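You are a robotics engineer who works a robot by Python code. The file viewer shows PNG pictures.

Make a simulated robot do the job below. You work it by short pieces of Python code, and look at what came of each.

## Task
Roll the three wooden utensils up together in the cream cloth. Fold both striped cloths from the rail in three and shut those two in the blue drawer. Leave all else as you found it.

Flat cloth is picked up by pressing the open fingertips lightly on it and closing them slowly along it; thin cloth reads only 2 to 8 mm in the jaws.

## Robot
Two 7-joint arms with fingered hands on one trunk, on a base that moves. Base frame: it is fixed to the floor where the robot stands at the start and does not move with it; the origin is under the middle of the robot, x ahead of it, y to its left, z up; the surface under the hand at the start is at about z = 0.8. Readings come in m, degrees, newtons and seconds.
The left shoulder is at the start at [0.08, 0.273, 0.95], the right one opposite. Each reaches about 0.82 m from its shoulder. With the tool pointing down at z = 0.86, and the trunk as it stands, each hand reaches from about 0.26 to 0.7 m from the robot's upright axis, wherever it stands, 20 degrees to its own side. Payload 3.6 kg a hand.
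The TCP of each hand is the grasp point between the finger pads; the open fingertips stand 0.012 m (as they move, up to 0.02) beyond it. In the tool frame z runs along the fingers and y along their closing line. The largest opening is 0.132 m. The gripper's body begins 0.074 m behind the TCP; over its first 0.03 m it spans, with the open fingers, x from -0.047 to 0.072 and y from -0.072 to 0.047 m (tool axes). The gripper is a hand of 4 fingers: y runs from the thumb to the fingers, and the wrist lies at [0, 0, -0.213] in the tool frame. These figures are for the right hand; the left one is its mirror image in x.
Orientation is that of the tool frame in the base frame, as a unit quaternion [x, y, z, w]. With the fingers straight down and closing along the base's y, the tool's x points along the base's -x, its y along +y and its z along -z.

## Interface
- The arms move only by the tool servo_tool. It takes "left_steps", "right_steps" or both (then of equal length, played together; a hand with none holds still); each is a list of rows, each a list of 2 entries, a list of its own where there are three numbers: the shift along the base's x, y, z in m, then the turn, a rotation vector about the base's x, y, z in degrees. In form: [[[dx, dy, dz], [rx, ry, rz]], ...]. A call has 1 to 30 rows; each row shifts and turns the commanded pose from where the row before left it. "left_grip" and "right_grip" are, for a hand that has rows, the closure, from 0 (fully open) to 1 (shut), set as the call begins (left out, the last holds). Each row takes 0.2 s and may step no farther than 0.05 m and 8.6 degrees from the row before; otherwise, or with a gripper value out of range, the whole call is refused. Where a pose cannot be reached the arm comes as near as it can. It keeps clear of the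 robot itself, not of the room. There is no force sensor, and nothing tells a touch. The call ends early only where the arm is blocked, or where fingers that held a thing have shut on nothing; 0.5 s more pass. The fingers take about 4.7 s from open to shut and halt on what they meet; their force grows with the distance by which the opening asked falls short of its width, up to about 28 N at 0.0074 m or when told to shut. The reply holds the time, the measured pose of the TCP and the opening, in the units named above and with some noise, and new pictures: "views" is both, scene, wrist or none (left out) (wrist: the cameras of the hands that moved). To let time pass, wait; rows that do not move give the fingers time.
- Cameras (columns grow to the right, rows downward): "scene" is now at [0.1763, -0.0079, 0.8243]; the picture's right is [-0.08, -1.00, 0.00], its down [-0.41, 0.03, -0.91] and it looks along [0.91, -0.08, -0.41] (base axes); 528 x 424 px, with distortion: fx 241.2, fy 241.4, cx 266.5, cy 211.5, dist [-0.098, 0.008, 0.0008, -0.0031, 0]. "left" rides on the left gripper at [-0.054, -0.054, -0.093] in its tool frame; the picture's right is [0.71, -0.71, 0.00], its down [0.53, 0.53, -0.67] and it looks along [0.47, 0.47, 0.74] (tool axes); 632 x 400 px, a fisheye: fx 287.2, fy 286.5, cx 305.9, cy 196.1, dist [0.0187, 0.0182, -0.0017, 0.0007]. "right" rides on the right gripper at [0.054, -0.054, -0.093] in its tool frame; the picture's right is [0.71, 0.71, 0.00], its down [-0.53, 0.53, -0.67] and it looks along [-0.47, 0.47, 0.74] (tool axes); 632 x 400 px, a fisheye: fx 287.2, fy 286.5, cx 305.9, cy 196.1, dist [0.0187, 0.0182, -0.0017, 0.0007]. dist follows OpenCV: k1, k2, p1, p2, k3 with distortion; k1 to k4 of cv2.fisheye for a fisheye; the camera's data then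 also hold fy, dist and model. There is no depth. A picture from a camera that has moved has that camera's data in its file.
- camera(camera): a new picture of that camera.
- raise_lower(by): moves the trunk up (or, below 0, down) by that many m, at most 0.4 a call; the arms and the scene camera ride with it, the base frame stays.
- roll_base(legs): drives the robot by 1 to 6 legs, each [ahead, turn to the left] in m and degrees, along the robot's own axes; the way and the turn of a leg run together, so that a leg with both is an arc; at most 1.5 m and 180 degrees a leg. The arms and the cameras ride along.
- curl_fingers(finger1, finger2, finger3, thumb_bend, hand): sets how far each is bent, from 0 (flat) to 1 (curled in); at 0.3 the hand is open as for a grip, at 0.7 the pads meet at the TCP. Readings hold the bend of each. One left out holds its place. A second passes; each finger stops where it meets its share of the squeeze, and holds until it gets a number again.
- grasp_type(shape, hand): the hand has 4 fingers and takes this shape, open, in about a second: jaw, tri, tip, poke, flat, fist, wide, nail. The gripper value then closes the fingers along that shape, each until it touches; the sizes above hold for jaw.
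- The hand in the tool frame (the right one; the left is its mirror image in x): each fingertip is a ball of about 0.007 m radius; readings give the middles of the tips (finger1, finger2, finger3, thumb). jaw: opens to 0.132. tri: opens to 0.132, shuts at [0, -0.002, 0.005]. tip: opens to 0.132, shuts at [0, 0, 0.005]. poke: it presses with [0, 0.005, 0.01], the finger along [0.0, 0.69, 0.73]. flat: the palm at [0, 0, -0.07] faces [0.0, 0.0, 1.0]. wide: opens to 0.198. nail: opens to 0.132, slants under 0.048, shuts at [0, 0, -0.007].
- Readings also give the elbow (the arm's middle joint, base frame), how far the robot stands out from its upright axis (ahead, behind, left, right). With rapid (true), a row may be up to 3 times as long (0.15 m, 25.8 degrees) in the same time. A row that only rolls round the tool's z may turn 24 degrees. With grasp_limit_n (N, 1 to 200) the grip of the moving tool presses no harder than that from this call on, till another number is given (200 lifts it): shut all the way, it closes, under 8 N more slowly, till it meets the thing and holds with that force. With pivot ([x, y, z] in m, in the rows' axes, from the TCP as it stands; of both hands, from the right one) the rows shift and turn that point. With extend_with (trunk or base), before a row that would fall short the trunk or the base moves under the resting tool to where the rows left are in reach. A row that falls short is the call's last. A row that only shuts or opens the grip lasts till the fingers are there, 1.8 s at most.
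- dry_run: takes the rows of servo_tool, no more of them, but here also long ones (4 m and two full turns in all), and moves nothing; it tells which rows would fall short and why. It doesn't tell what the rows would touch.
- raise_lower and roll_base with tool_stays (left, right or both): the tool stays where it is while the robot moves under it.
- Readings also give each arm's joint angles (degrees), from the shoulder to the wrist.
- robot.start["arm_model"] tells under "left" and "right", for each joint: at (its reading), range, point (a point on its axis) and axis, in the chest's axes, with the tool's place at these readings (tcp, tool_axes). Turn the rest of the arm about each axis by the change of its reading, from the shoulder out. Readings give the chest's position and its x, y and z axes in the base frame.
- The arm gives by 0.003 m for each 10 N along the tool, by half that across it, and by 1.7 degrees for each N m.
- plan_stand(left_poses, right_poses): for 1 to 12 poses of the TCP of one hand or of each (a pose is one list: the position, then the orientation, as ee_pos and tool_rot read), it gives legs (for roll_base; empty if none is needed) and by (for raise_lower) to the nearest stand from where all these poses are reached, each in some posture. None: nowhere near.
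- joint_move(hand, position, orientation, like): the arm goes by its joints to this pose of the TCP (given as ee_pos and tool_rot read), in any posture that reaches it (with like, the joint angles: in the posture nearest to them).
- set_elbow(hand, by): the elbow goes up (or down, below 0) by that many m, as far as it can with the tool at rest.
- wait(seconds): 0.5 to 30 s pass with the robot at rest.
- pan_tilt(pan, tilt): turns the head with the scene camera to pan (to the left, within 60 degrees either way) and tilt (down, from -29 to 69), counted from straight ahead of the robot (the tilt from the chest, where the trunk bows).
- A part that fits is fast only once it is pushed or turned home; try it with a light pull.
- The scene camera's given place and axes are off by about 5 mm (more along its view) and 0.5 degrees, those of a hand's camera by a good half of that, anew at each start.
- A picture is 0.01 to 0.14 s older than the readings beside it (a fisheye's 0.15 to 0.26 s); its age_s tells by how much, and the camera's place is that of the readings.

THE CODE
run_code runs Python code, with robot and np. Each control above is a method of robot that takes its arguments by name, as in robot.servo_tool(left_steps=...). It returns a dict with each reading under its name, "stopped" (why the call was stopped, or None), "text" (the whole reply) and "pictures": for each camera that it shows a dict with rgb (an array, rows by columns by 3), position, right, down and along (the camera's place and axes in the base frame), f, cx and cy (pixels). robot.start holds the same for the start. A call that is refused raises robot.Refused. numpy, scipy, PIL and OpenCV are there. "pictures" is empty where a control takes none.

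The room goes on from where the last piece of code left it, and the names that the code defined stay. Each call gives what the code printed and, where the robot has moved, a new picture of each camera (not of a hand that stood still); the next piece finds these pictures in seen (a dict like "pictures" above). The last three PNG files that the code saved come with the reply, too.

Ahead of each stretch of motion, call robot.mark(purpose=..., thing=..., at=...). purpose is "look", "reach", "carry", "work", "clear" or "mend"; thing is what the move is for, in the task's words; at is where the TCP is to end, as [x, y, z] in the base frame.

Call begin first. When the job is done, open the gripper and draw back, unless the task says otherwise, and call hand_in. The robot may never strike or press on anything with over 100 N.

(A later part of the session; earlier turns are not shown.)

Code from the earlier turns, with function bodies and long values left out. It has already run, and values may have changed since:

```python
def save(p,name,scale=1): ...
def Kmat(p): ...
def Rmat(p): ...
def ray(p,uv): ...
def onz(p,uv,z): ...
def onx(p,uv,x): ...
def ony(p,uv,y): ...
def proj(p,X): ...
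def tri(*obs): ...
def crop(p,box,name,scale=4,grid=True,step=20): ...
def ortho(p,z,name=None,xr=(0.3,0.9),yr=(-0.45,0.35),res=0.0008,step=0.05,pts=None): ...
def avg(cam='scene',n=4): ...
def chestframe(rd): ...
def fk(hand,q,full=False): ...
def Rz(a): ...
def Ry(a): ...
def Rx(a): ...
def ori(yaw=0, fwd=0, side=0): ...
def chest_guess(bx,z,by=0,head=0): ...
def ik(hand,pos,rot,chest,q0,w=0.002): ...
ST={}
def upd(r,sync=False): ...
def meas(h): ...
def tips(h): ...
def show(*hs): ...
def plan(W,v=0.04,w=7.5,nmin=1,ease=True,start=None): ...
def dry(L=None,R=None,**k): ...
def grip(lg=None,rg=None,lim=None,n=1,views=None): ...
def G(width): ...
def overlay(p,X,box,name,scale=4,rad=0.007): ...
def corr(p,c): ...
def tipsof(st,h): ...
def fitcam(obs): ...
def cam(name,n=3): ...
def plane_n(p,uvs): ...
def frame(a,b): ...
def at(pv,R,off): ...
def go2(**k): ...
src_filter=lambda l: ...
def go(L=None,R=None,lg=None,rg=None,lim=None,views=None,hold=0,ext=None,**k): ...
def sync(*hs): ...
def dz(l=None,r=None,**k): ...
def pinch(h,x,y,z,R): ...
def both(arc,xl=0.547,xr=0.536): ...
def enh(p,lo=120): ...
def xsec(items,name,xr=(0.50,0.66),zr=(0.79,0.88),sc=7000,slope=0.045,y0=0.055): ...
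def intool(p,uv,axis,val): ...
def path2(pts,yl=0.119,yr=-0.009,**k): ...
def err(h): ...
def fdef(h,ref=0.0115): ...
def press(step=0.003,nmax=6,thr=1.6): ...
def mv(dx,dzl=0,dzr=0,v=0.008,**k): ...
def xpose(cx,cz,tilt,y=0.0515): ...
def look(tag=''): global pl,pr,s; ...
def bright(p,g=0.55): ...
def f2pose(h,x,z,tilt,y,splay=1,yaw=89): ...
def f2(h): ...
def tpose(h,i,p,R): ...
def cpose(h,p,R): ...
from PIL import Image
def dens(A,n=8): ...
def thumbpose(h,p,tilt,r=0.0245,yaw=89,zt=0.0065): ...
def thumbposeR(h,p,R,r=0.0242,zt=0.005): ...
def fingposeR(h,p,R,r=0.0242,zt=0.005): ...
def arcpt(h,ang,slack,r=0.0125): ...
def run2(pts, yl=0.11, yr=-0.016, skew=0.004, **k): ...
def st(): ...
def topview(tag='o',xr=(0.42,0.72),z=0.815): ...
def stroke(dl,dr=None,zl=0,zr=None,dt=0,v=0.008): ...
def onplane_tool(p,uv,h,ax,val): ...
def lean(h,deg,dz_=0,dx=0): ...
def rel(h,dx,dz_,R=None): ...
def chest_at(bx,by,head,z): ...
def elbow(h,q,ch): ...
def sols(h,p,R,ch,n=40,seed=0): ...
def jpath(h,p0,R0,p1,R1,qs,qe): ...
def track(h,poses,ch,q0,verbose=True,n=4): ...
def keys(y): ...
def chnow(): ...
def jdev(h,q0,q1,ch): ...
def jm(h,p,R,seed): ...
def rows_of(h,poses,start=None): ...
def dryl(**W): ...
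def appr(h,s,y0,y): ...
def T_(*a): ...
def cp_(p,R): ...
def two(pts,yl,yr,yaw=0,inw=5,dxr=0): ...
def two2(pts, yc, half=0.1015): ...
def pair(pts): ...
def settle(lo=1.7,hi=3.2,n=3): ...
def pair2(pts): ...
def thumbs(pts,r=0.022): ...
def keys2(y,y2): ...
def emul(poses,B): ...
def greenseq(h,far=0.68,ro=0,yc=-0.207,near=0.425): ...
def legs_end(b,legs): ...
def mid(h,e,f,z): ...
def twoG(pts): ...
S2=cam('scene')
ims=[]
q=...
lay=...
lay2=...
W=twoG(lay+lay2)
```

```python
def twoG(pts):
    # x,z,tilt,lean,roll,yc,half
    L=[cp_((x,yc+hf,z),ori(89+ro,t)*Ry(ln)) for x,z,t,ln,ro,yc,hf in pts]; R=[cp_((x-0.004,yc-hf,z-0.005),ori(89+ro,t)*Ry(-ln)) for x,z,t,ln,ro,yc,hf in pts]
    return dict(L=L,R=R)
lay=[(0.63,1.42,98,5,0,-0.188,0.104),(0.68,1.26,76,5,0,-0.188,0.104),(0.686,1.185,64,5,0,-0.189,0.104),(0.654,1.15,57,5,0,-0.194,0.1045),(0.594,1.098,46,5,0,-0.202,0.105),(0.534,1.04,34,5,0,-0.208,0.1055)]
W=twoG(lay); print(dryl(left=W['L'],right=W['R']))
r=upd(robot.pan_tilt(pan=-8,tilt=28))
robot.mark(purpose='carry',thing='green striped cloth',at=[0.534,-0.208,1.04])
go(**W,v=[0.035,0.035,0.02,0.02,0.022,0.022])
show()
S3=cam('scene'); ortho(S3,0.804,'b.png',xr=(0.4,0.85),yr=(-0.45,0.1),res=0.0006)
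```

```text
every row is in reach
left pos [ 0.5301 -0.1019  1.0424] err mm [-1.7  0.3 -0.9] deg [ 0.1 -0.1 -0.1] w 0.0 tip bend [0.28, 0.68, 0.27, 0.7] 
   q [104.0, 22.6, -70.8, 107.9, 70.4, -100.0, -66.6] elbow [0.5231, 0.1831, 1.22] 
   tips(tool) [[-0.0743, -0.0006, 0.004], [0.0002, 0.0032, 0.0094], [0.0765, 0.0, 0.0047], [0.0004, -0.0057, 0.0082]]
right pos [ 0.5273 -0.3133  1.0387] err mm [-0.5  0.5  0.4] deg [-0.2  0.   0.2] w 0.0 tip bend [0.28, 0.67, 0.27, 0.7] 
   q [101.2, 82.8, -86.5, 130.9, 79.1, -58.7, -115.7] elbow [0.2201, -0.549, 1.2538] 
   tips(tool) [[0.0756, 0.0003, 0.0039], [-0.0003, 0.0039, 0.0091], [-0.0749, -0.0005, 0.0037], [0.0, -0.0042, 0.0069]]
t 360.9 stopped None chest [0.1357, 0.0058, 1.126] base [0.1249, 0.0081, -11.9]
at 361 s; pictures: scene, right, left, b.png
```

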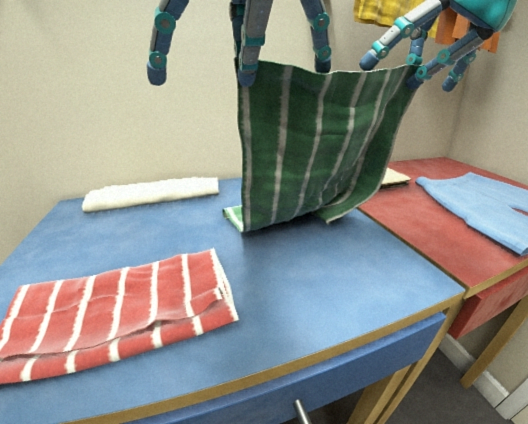

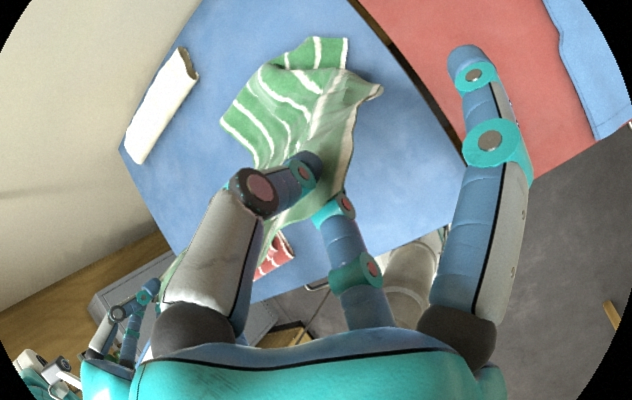

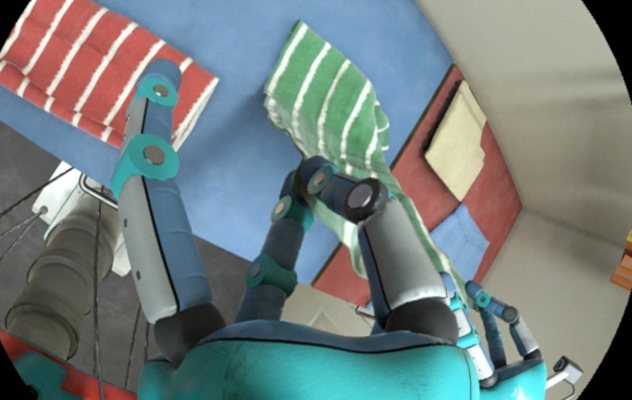

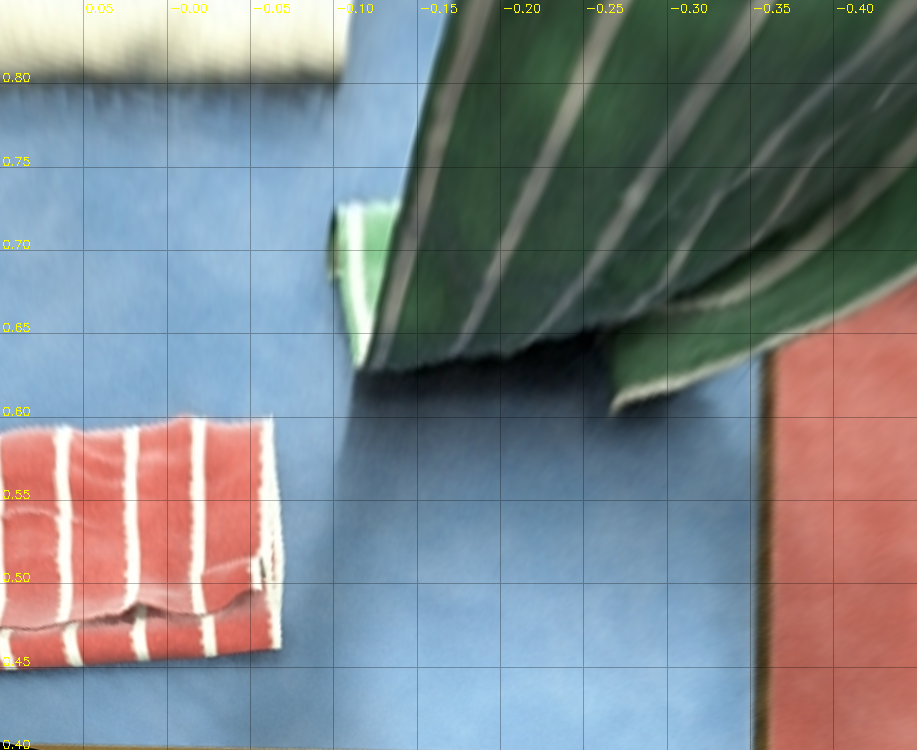

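```python
L4=cam('left'); R4=cam('right')
crop(R4,(200,15,400,200),'a.png',5,step=20)
crop(L4,(240,5,440,200),'b.png',5,step=20)
crop(S3,(205,170,400,250),'c.png',6,step=20)
```

```text
at 361 s; pictures: a.png, b.png, c.png
```

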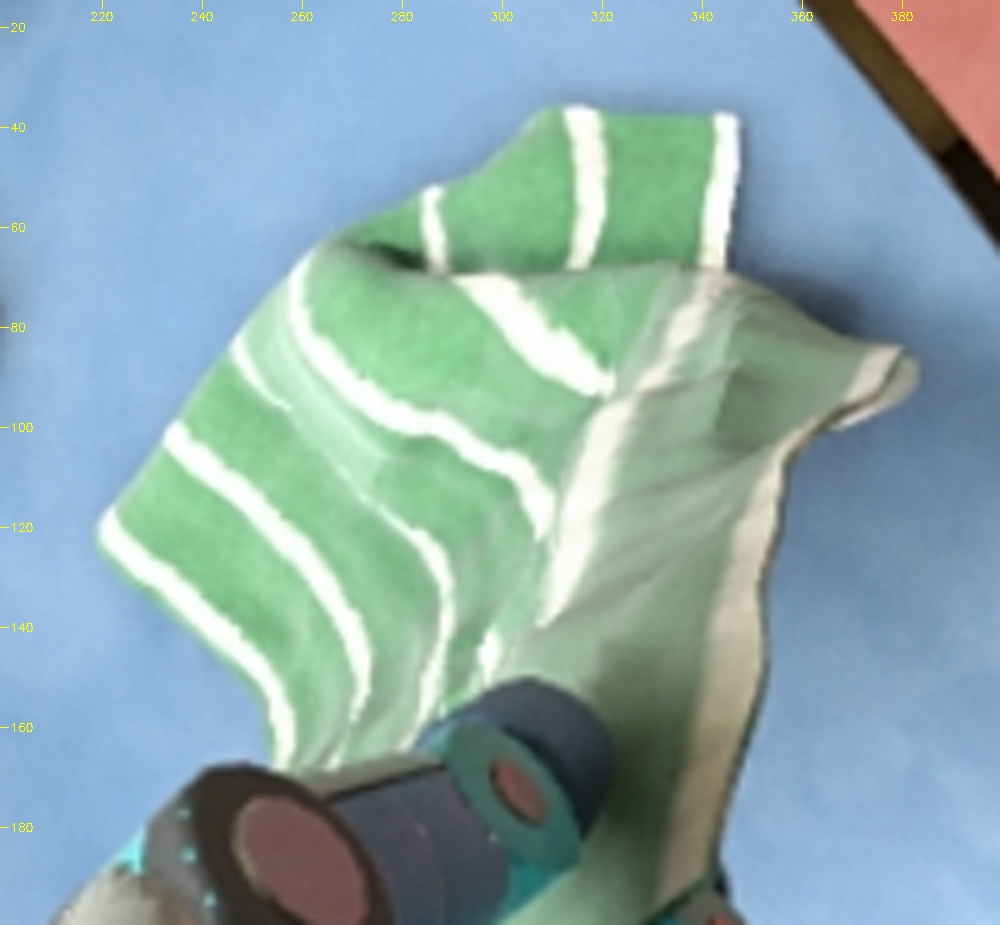

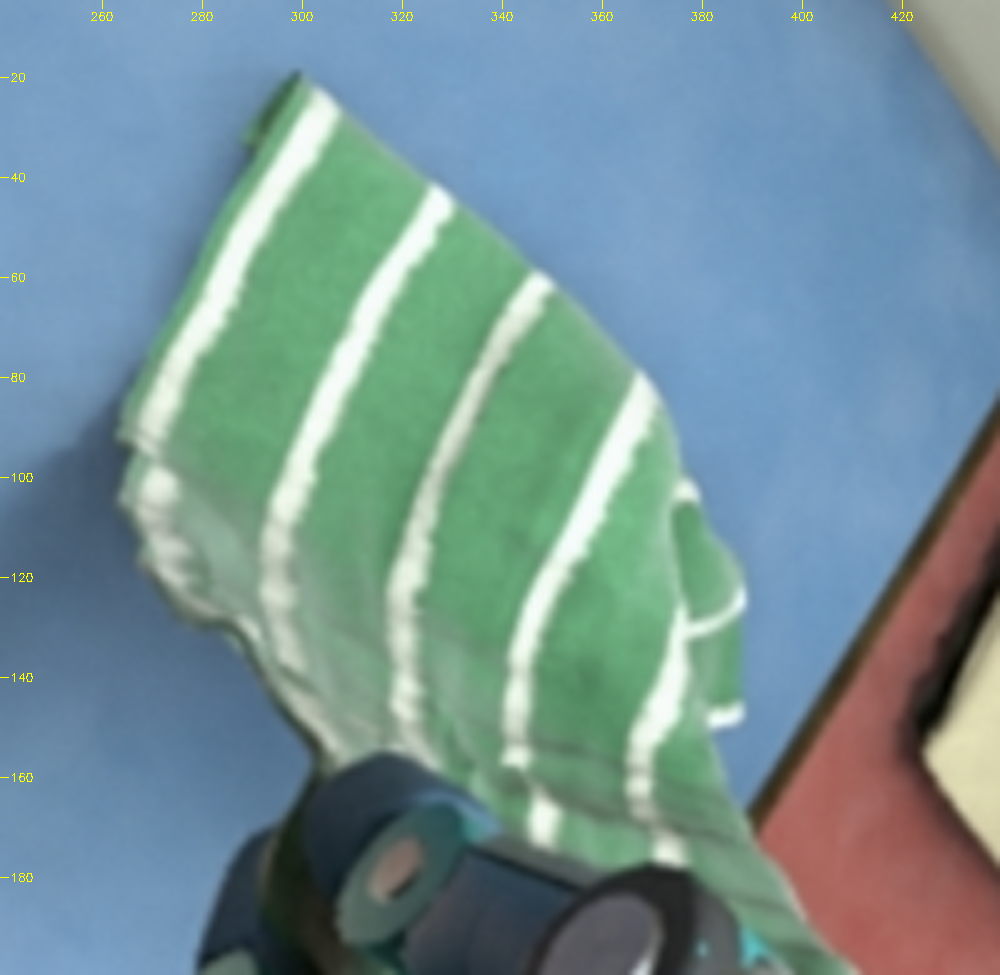

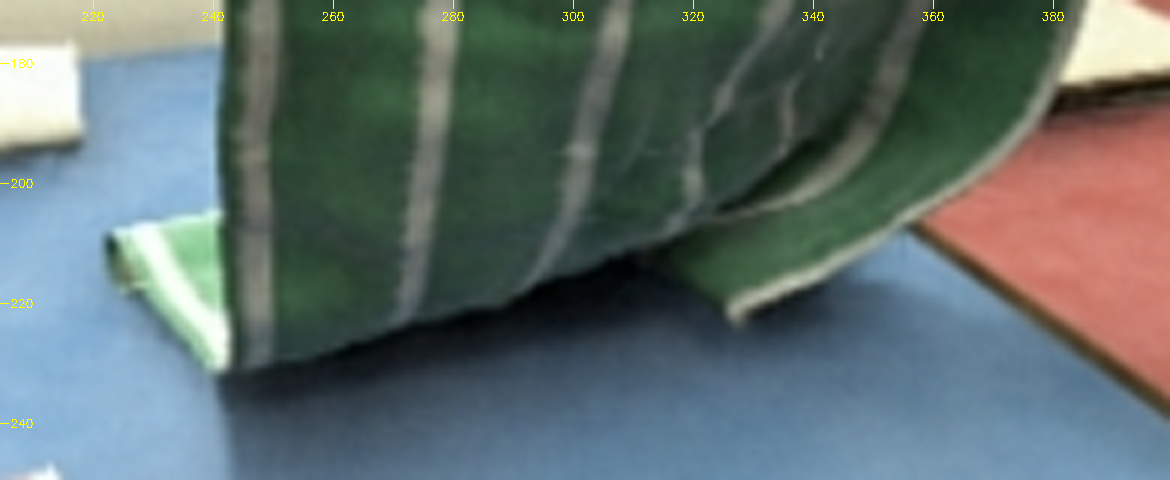

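```python
robot.mark(purpose='mend',thing='green striped cloth',at=[0.725,-0.19,1.215])
up=[(0.60,1.115,47,5,0,-0.20,0.1055),(0.68,1.18,60,5,0,-0.192,0.1055),(0.725,1.215,66,5,0,-0.188,0.1055)]
W=twoG(up); print(dryl(left=W['L'],right=W['R']))
go(**W,v=0.025,hold=2)
show()
S4=cam('scene'); S4=cam('scene')
crop(S4,(190,0,400,240),'c.png',4,step=20)
```

```text
every row is in reach
left pos [ 0.721  -0.0816  1.2162] err mm [-0.4  0.6 -0.4] deg [ 0.  -0.2  0.2] w 0.0 tip bend [0.28, 0.68, 0.27, 0.7] 
   q [113.8, 32.9, -76.7, 89.0, 48.6, -87.8, -91.5] elbow [0.5099, 0.225, 1.2841] 
   tips(tool) [[-0.0743, -0.0006, 0.004], [0.0002, 0.0032, 0.0094], [0.0765, 0.0, 0.0047], [-0.0005, -0.0049, 0.0063]]
right pos [ 0.7177 -0.2931  1.2122] err mm [0.3 0.7 0.6] deg [ 0.  -0.1  0. ] w 0.0 tip bend [0.28, 0.67, 0.27, 0.7] 
   q [107.0, 65.2, -81.8, 99.4, 60.5, -46.7, -116.3] elbow [0.3, -0.495, 1.2739] 
   tips(tool) [[0.0756, 0.0003, 0.0039], [-0.0003, 0.0039, 0.0091], [-0.0749, -0.0005, 0.0037], [-0.0005, -0.0042, 0.0059]]
t 364.3 stopped None chest [0.1358, 0.0058, 1.1261] base [0.1249, 0.0081, -11.9]
at 367 s; pictures: scene, right, left, c.png
```

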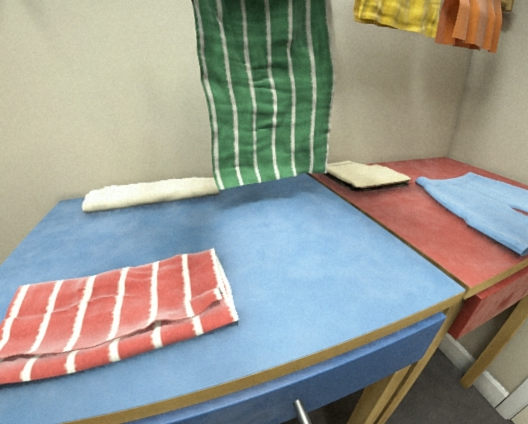

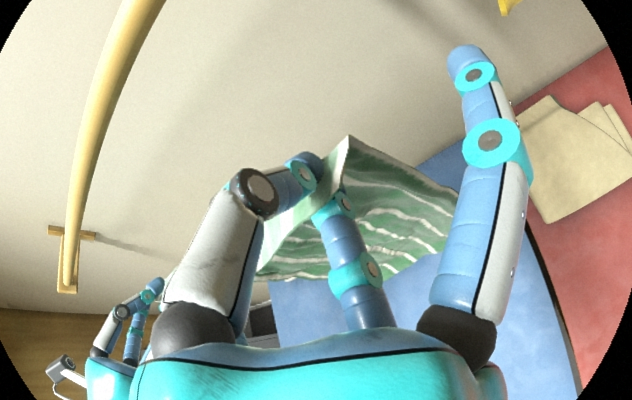

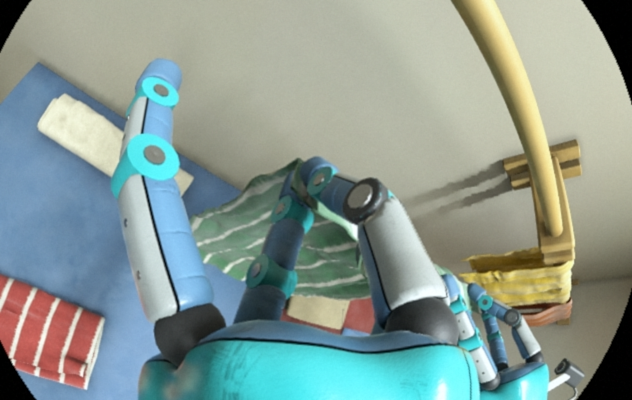

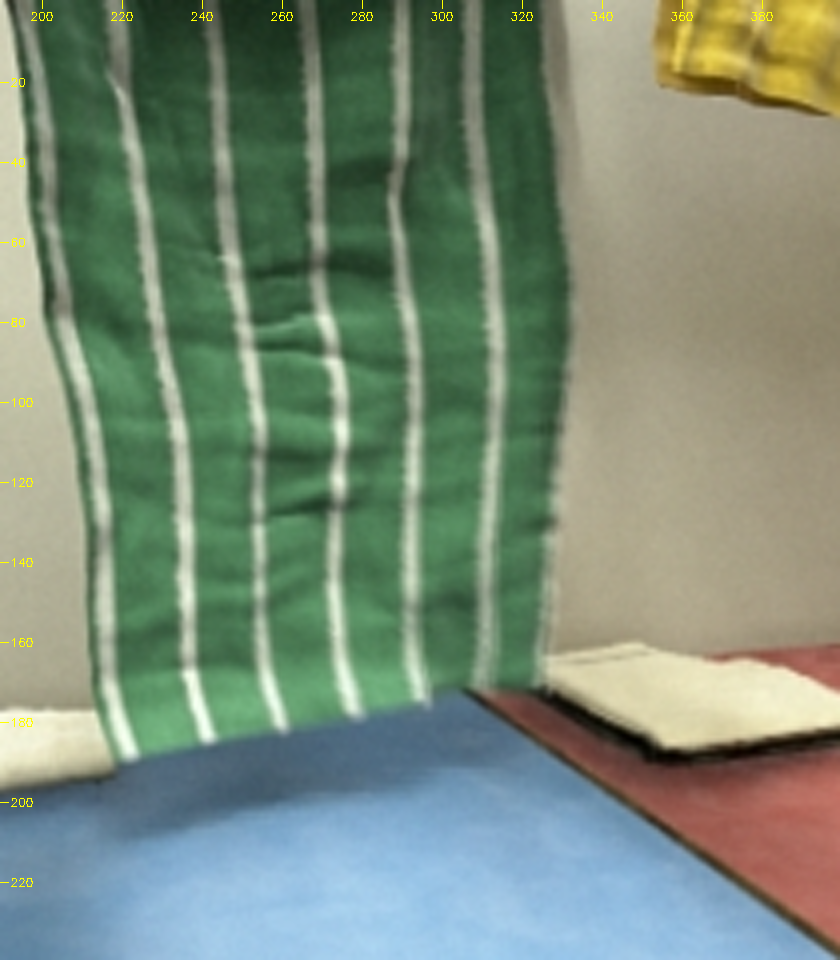

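```python
L5=cam('left'); R5=cam('right')
crop(L5,(160,150,400,310),'a.png',4,step=20)
crop(R5,(240,120,480,300),'b.png',4,step=20)
for x in (0.70,0.715,0.73,0.745): print(x,onx(S4,(219.5,189.5),x),onx(S4,(213,172),x),onx(S4,(326,172),x),onx(S4,(278,179),x))
```

```text
0.7 [ 0.7    -0.0947  0.8558] [ 0.7    -0.0863  0.89  ] [ 0.7    -0.3171  0.864 ] [ 0.7    -0.2089  0.8615]
0.715 [ 0.715  -0.0967  0.8495] [ 0.715  -0.0881  0.885 ] [ 0.715  -0.3273  0.8581] [ 0.715  -0.2151  0.8555]
0.73 [ 0.73   -0.0988  0.8432] [ 0.73   -0.0898  0.88  ] [ 0.73   -0.3375  0.8521] [ 0.73   -0.2213  0.8494]
0.745 [ 0.745  -0.1008  0.837 ] [ 0.745  -0.0915  0.875 ] [ 0.745  -0.3476  0.8462] [ 0.745  -0.2275  0.8434]
at 368 s; pictures: a.png, b.png
```

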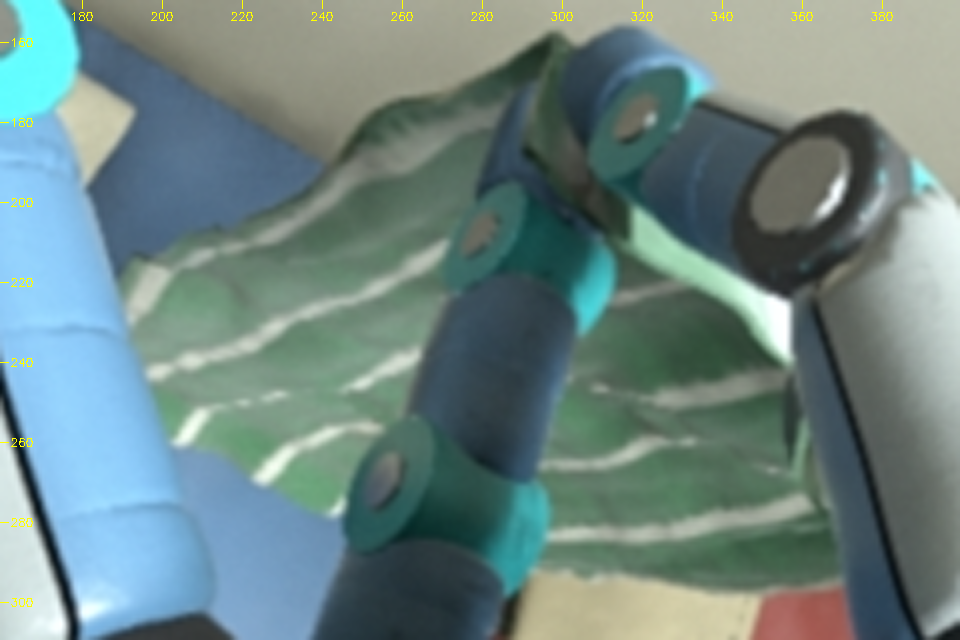

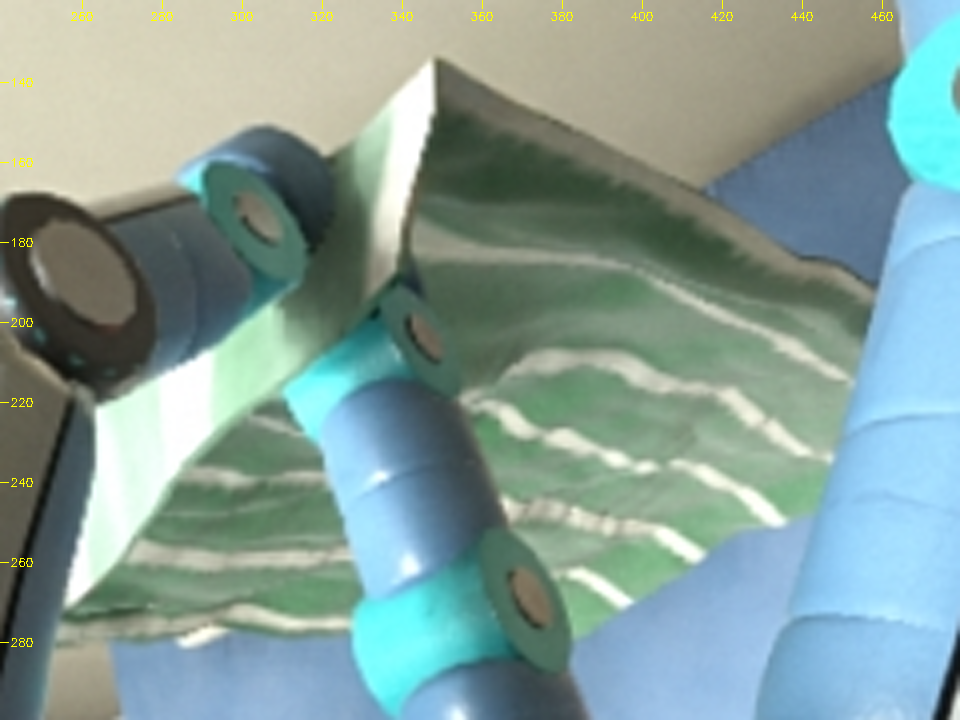

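```python
print('s3',T_((S4,(260,182)),(L5,(205,260))),T_((S4,(260,182)),(R5,(396,270))),T_((S4,(242,185)),(R5,(396,270))))
print('s4',T_((S4,(278,179)),(L5,(224,270))),T_((S4,(278,179)),(R5,(413,259))),T_((S4,(260,182)),(R5,(413,259))))
print('s5',T_((S4,(295,175.5)),(L5,(243,278))),T_((S4,(295,175.5)),(R5,(433,250))))
print('s1',T_((S4,(222,189)),(L5,(191,229))))
print('s1 bend',T_((S4,(216,171)),(L5,(200,217))))
print('s3 bend',T_((S4,(255,168)),(L5,(213,252))))
```

```text
s3 (array([ 0.7378, -0.1835,  0.8445]), array([0.0008, 0.0008])) (array([ 0.7172, -0.1664,  0.8602]), array([0.012, 0.012])) (array([ 0.7262, -0.1456,  0.8464]), array([0.0026, 0.0026]))
s4 (array([ 0.734 , -0.2217,  0.8475]), array([0.0013, 0.0013])) (array([ 0.7205, -0.203 ,  0.8614]), array([0.0144, 0.0144])) (array([ 0.731 , -0.1831,  0.8469]), array([0.001, 0.001]))
s5 (array([ 0.7328, -0.2601,  0.851 ]), array([0.0016, 0.0016])) (array([ 0.7192, -0.2395,  0.8644]), array([0.0145, 0.0145]))
s1 (array([ 0.7801, -0.1277,  0.8267]), array([0.0171, 0.0171]))
s1 bend (array([ 0.7951, -0.1222,  0.8645]), array([0.019, 0.019]))
s3 bend (array([ 0.7508, -0.1796,  0.872 ]), array([0.0015, 0.0015]))
at 368 s; pictures: none, as the robot has not moved
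```

```python
robot.mark(purpose='carry',thing='green striped cloth',at=[0.49,-0.207,1.04])
lay=[(0.722,1.188,63,5,0,-0.184,0.1055),(0.70,1.168,60,5,0,-0.184,0.1055),(0.64,1.138,52,5,0,-0.192,0.106),(0.58,1.103,43,5,0,-0.20,0.1065),(0.52,1.064,33,5,0,-0.205,0.107),(0.49,1.04,27,4,0,-0.207,0.107)]
W=twoG(lay); print(dryl(left=W['L'],right=W['R']))
go(**W,v=[0.015,0.018,0.025,0.025,0.025,0.02])
show()
S5=cam('scene'); L6=cam('left'); R6=cam('right')
crop(R6,(180,0,420,200),'a.png',4,step=20)
crop(L6,(220,0,460,200),'b.png',4,step=20)
crop(S5,(205,150,420,280),'c.png',5,step=20)
```

```text
every row is in reach
left pos [ 0.4871 -0.0992  1.0426] err mm [-1.1  0.5 -1. ] deg [-0.2  0.1  0.3] w 0.0 tip bend [0.28, 0.68, 0.27, 0.7] 
   q [106.9, 22.0, -69.9, 109.3, 80.5, -98.6, -61.6] elbow [0.517, 0.1759, 1.2351] 
   tips(tool) [[-0.0743, -0.0006, 0.004], [0.0002, 0.0032, 0.0094], [0.0765, 0.0, 0.0047], [-0.0005, -0.006, 0.0072]]
right pos [ 0.4832 -0.3134  1.0393] err mm [-1.   0.9  0.7] deg [-0.2 -0.1  0.2] w 0.0 tip bend [0.28, 0.67, 0.27, 0.7] 
   q [104.7, 85.7, -86.7, 134.9, 88.2, -64.0, -117.1] elbow [0.2041, -0.551, 1.2631] 
   tips(tool) [[0.0756, 0.0003, 0.0039], [-0.0002, 0.0045, 0.0085], [-0.0749, -0.0005, 0.0037], [-0.0005, -0.0042, 0.0059]]
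t 371.6 stopped None chest [0.1356, 0.0058, 1.1258] base [0.1249, 0.0081, -11.9]
at 372 s; pictures: scene, right, left, a.png, b.png, c.png
```

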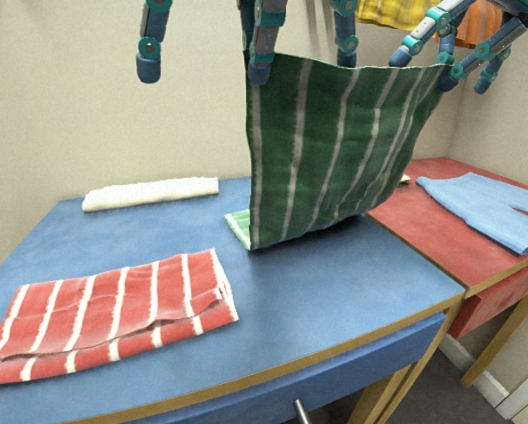

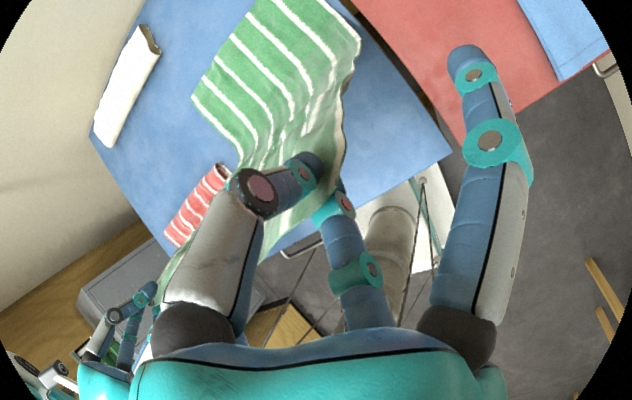

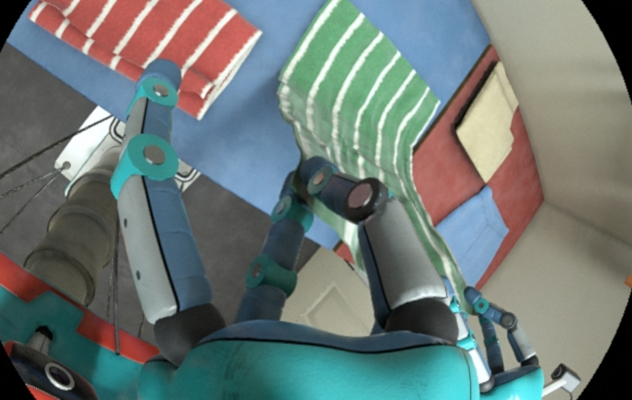

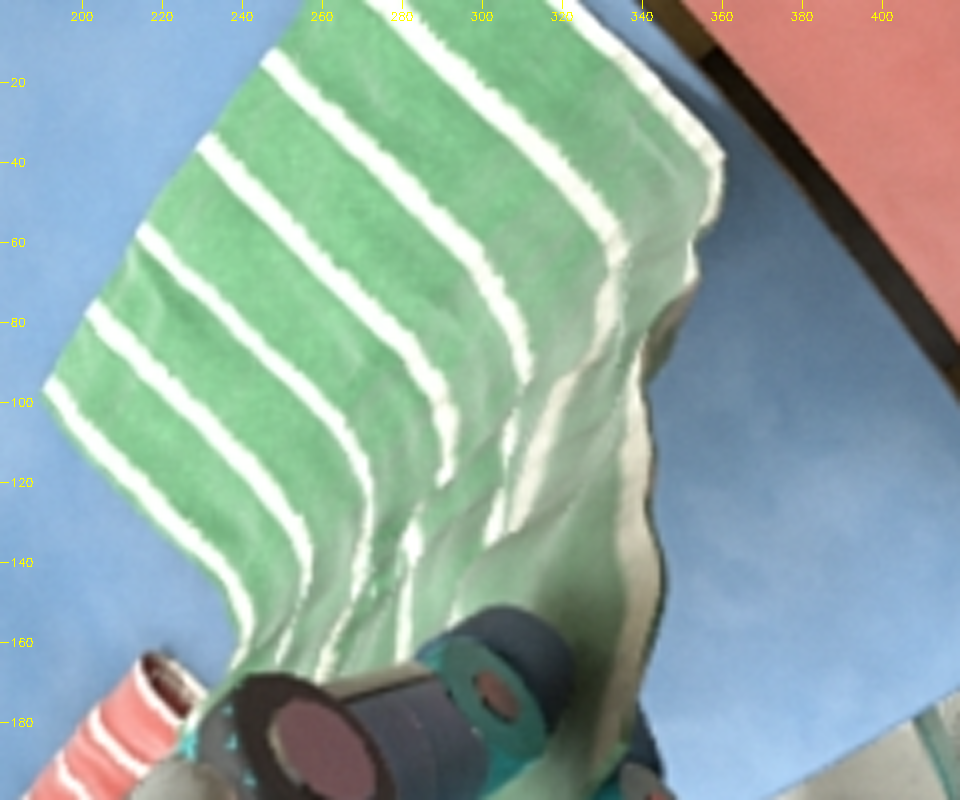

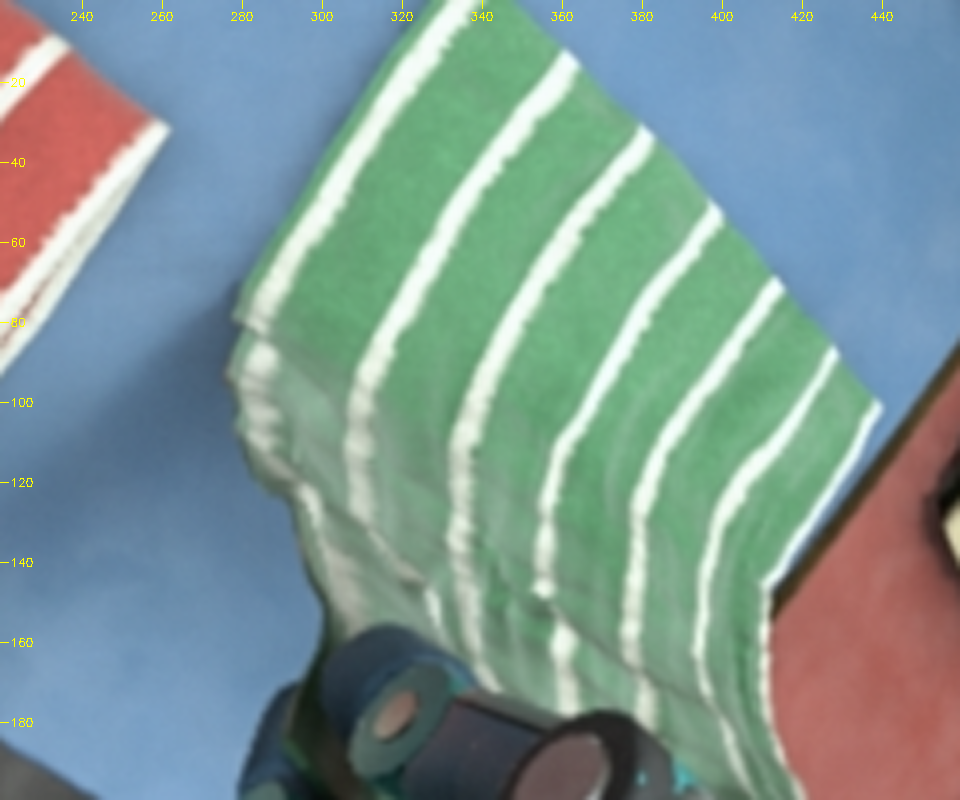

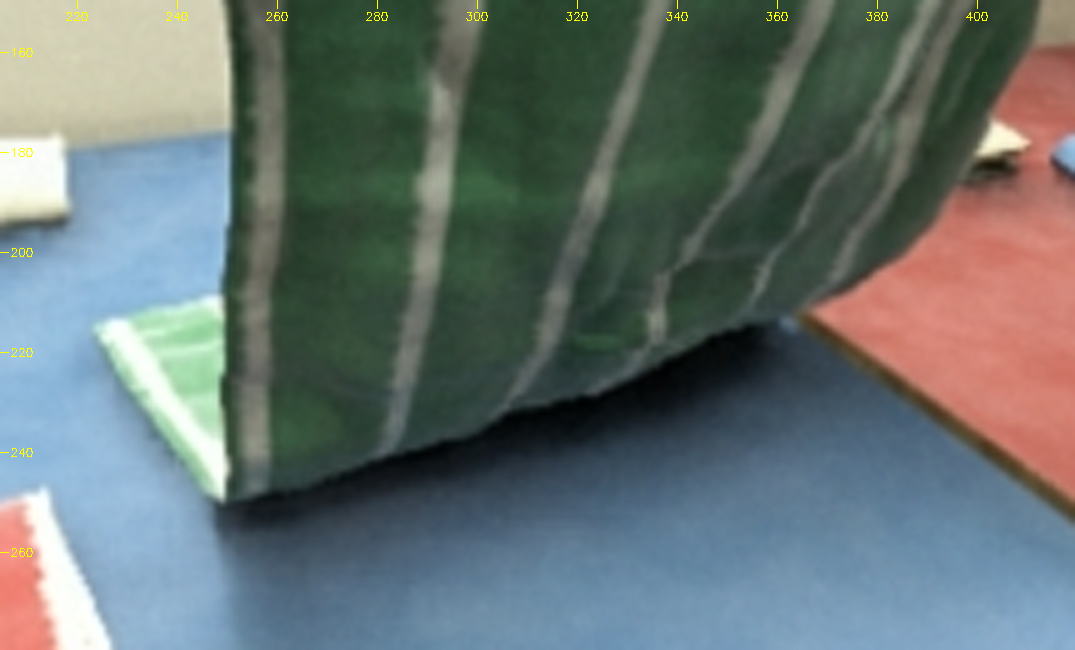

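```python
print('left far',onz(S5,(223,215),0.803),onz(R6,(190,97),0.803),T_((S5,(223,215)),(R6,(190,97))))
print('right far',onz(L6,(440,101),0.803), onz(L6,(361,13),0.803),onz(R6,(202,76),0.803))
a=ortho(L6,0.803,None,xr=(0.5,0.8),yr=(-0.4,-0.03),res=0.0007); b=ortho(R6,0.801,None,xr=(0.5,0.8),yr=(-0.4,-0.03),res=0.0007)
Image.fromarray(np.hstack([a,b])).save('a.png')
```

```text
left far [ 0.6987 -0.0964  0.803 ] [ 0.6885 -0.1067  0.803 ] (array([ 0.6945, -0.099 ,  0.8004]), array([0.0052, 0.0052]))
right far [ 0.7162 -0.341   0.803 ] [ 0.703 -0.141  0.803] [ 0.6929 -0.1486  0.803 ]
at 372 s; pictures: a.png
```

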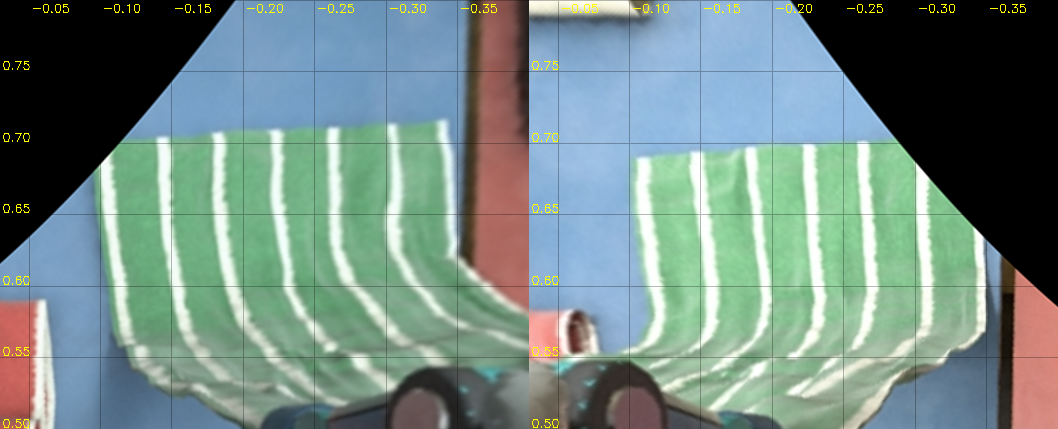

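```python
def pairG(pts):
    # xl,yl,xr,yr,z,tilt,lean,roll
    return dict(L=[cp_((a,b,z),ori(89+ro,t)*Ry(ln)) for a,b,c,d,z,t,ln,ro in pts],R=[cp_((c,d,z-0.005),ori(89+ro,t)*Ry(-ln)) for a,b,c,d,z,t,ln,ro in pts])
robot.mark(purpose='work',thing='green striped cloth',at=[0.41,-0.21,0.925])
pts=[(0.458,-0.100,0.443,-0.3135,1.032,22,3,-1),(0.428,-0.102,0.416,-0.3155,0.98,13,1,-1),(0.412,-0.104,0.408,-0.3175,0.925,4,0,0)]
W=pairG(pts); print(dryl(left=W['L'],right=W['R']))
go(**W,v=0.02)
show()
S5=cam('scene'); L6=cam('left'); R6=cam('right')
a=ortho(L6,0.803,None,xr=(0.38,0.75),yr=(-0.4,-0.03),res=0.0007); b=ortho(R6,0.801,None,xr=(0.38,0.75),yr=(-0.4,-0.03),res=0.0007)
Image.fromarray(np.hstack([a,b])).save('a.png')
ortho(S5,0.803,'b.png',xr=(0.38,0.75),yr=(-0.4,0.03),res=0.0005)
```

```text
every row is in reach
left pos [ 0.4104 -0.1038  0.9289] err mm [-1.3  0.2 -0.1] deg [-0.2 -0.1 -0.1] w 0.0 tip bend [0.28, 0.68, 0.27, 0.7] 
   q [93.2, 14.1, -73.3, 106.5, 86.3, -91.6, -58.9] elbow [0.5231, 0.156, 1.1459] 
   tips(tool) [[-0.0743, -0.0006, 0.004], [0.0002, 0.0032, 0.0094], [0.0765, 0.0, 0.0047], [-0.0005, -0.006, 0.0072]]
right pos [ 0.4067 -0.317   0.9248] err mm [-1.   0.5  0.8] deg [ 0.1 -0.1  0.2] w 0.0 tip bend [0.28, 0.67, 0.27, 0.7] 
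   q [96.0, 78.8, -95.4, 136.8, 90.6, -68.8, -114.7] elbow [0.2419, -0.5481, 1.2321] 
   tips(tool) [[0.0756, 0.0003, 0.0039], [-0.0002, 0.0045, 0.0085], [-0.0749, -0.0005, 0.0037], [-0.0005, -0.0042, 0.0059]]
t 374.3 stopped None chest [0.1353, 0.006, 1.1252] base [0.1249, 0.0081, -11.9]
at 374 s; pictures: scene, right, left, a.png, b.png
```

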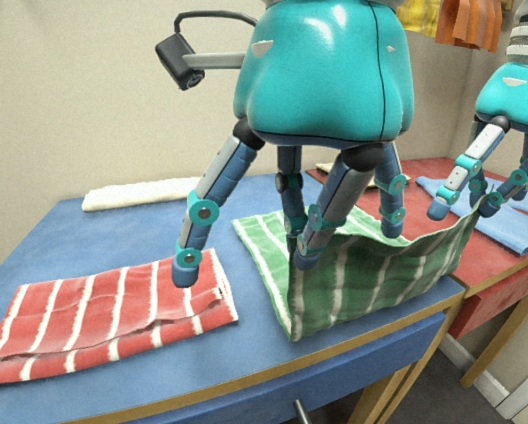

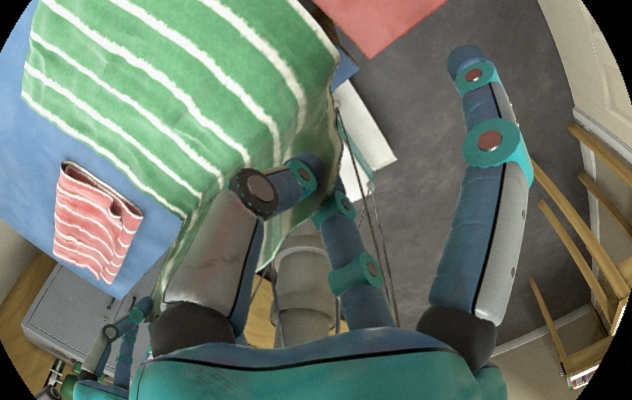

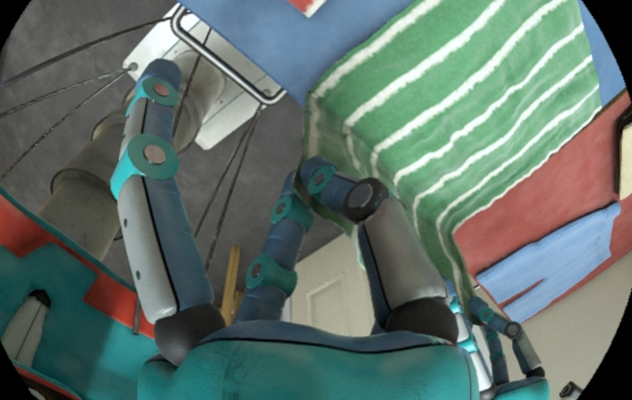

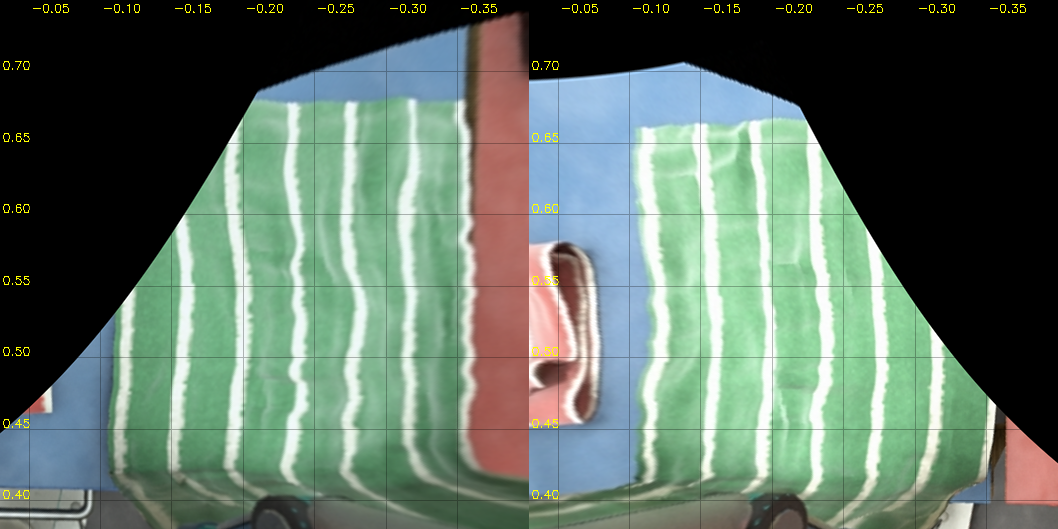

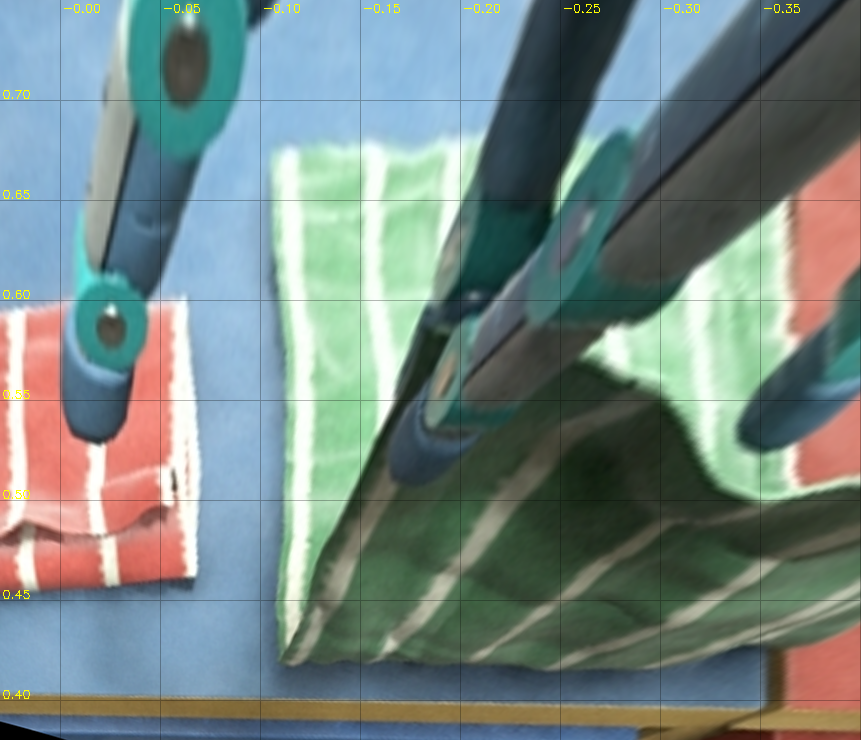

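```python
def pairG(pts):
    # xl,yl,xr,yr,z,tilt,leanL,roll
    return dict(L=[cp_((a,b,z),ori(89+ro,t)*Ry(ln)) for a,b,c,d,z,t,ln,ro in pts],R=[cp_((c,d,z-0.005),ori(89+ro,t)) for a,b,c,d,z,t,ln,ro in pts])
robot.mark(purpose='work',thing='green striped cloth',at=[0.52,-0.23,0.828])
pts=[(0.44,-0.114,0.442,-0.327,0.90,-6,-1,0),(0.483,-0.122,0.487,-0.335,0.865,-16,-3,0),(0.518,-0.125,0.523,-0.338,0.829,-26,-5,0)]
W=pairG(pts+[(0.56,-0.125,0.565,-0.338,0.829,-24,-5,0),(0.61,-0.125,0.615,-0.338,0.85,-10,0,-3),(0.648,-0.125,0.655,-0.335,0.83,0,0,-3)]); print(dryl(left=W['L'],right=W['R']))
W=pairG(pts)
go(**W,v=0.016)
show()
S5=cam('scene'); L6=cam('left'); R6=cam('right')
ortho(S5,0.806,'b.png',xr=(0.38,0.75),yr=(-0.4,0.03),res=0.0005)
crop(S5,(170,170,460,360),'c.png',4,step=20)
```

```text
every row is in reach
left pos [ 0.5189 -0.1248  0.8319] err mm [-0.8  0.5 -0.7] deg [ 0.2 -0.2  0.2] w 0.0 tip bend [0.28, 0.68, 0.27, 0.7] 
   q [81.8, 2.1, -72.1, 47.7, 99.8, -96.2, -110.0] elbow [0.4948, 0.1199, 1.066] 
   tips(tool) [[-0.0743, -0.0006, 0.004], [0.0006, 0.0019, 0.0074], [0.0765, 0.0, 0.0047], [-0.0005, -0.006, 0.0072]]
right pos [ 0.524  -0.3369  0.8285] err mm [-0.8  1.1  0.9] deg [-0.1 -0.  -0.1] w 0.0 tip bend [0.28, 0.67, 0.27, 0.7] 
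   q [85.7, 44.4, -99.1, 73.4, 113.9, -87.3, -150.7] elbow [0.378, -0.4492, 1.14] 
   tips(tool) [[0.0756, 0.0003, 0.0039], [-0.0002, 0.0045, 0.0085], [-0.0749, -0.0005, 0.0037], [-0.0005, -0.0042, 0.0059]]
t 377.3 stopped None chest [0.1359, 0.0058, 1.124] base [0.1249, 0.0081, -11.9]
at 377 s; pictures: scene, right, left, b.png, c.png
```

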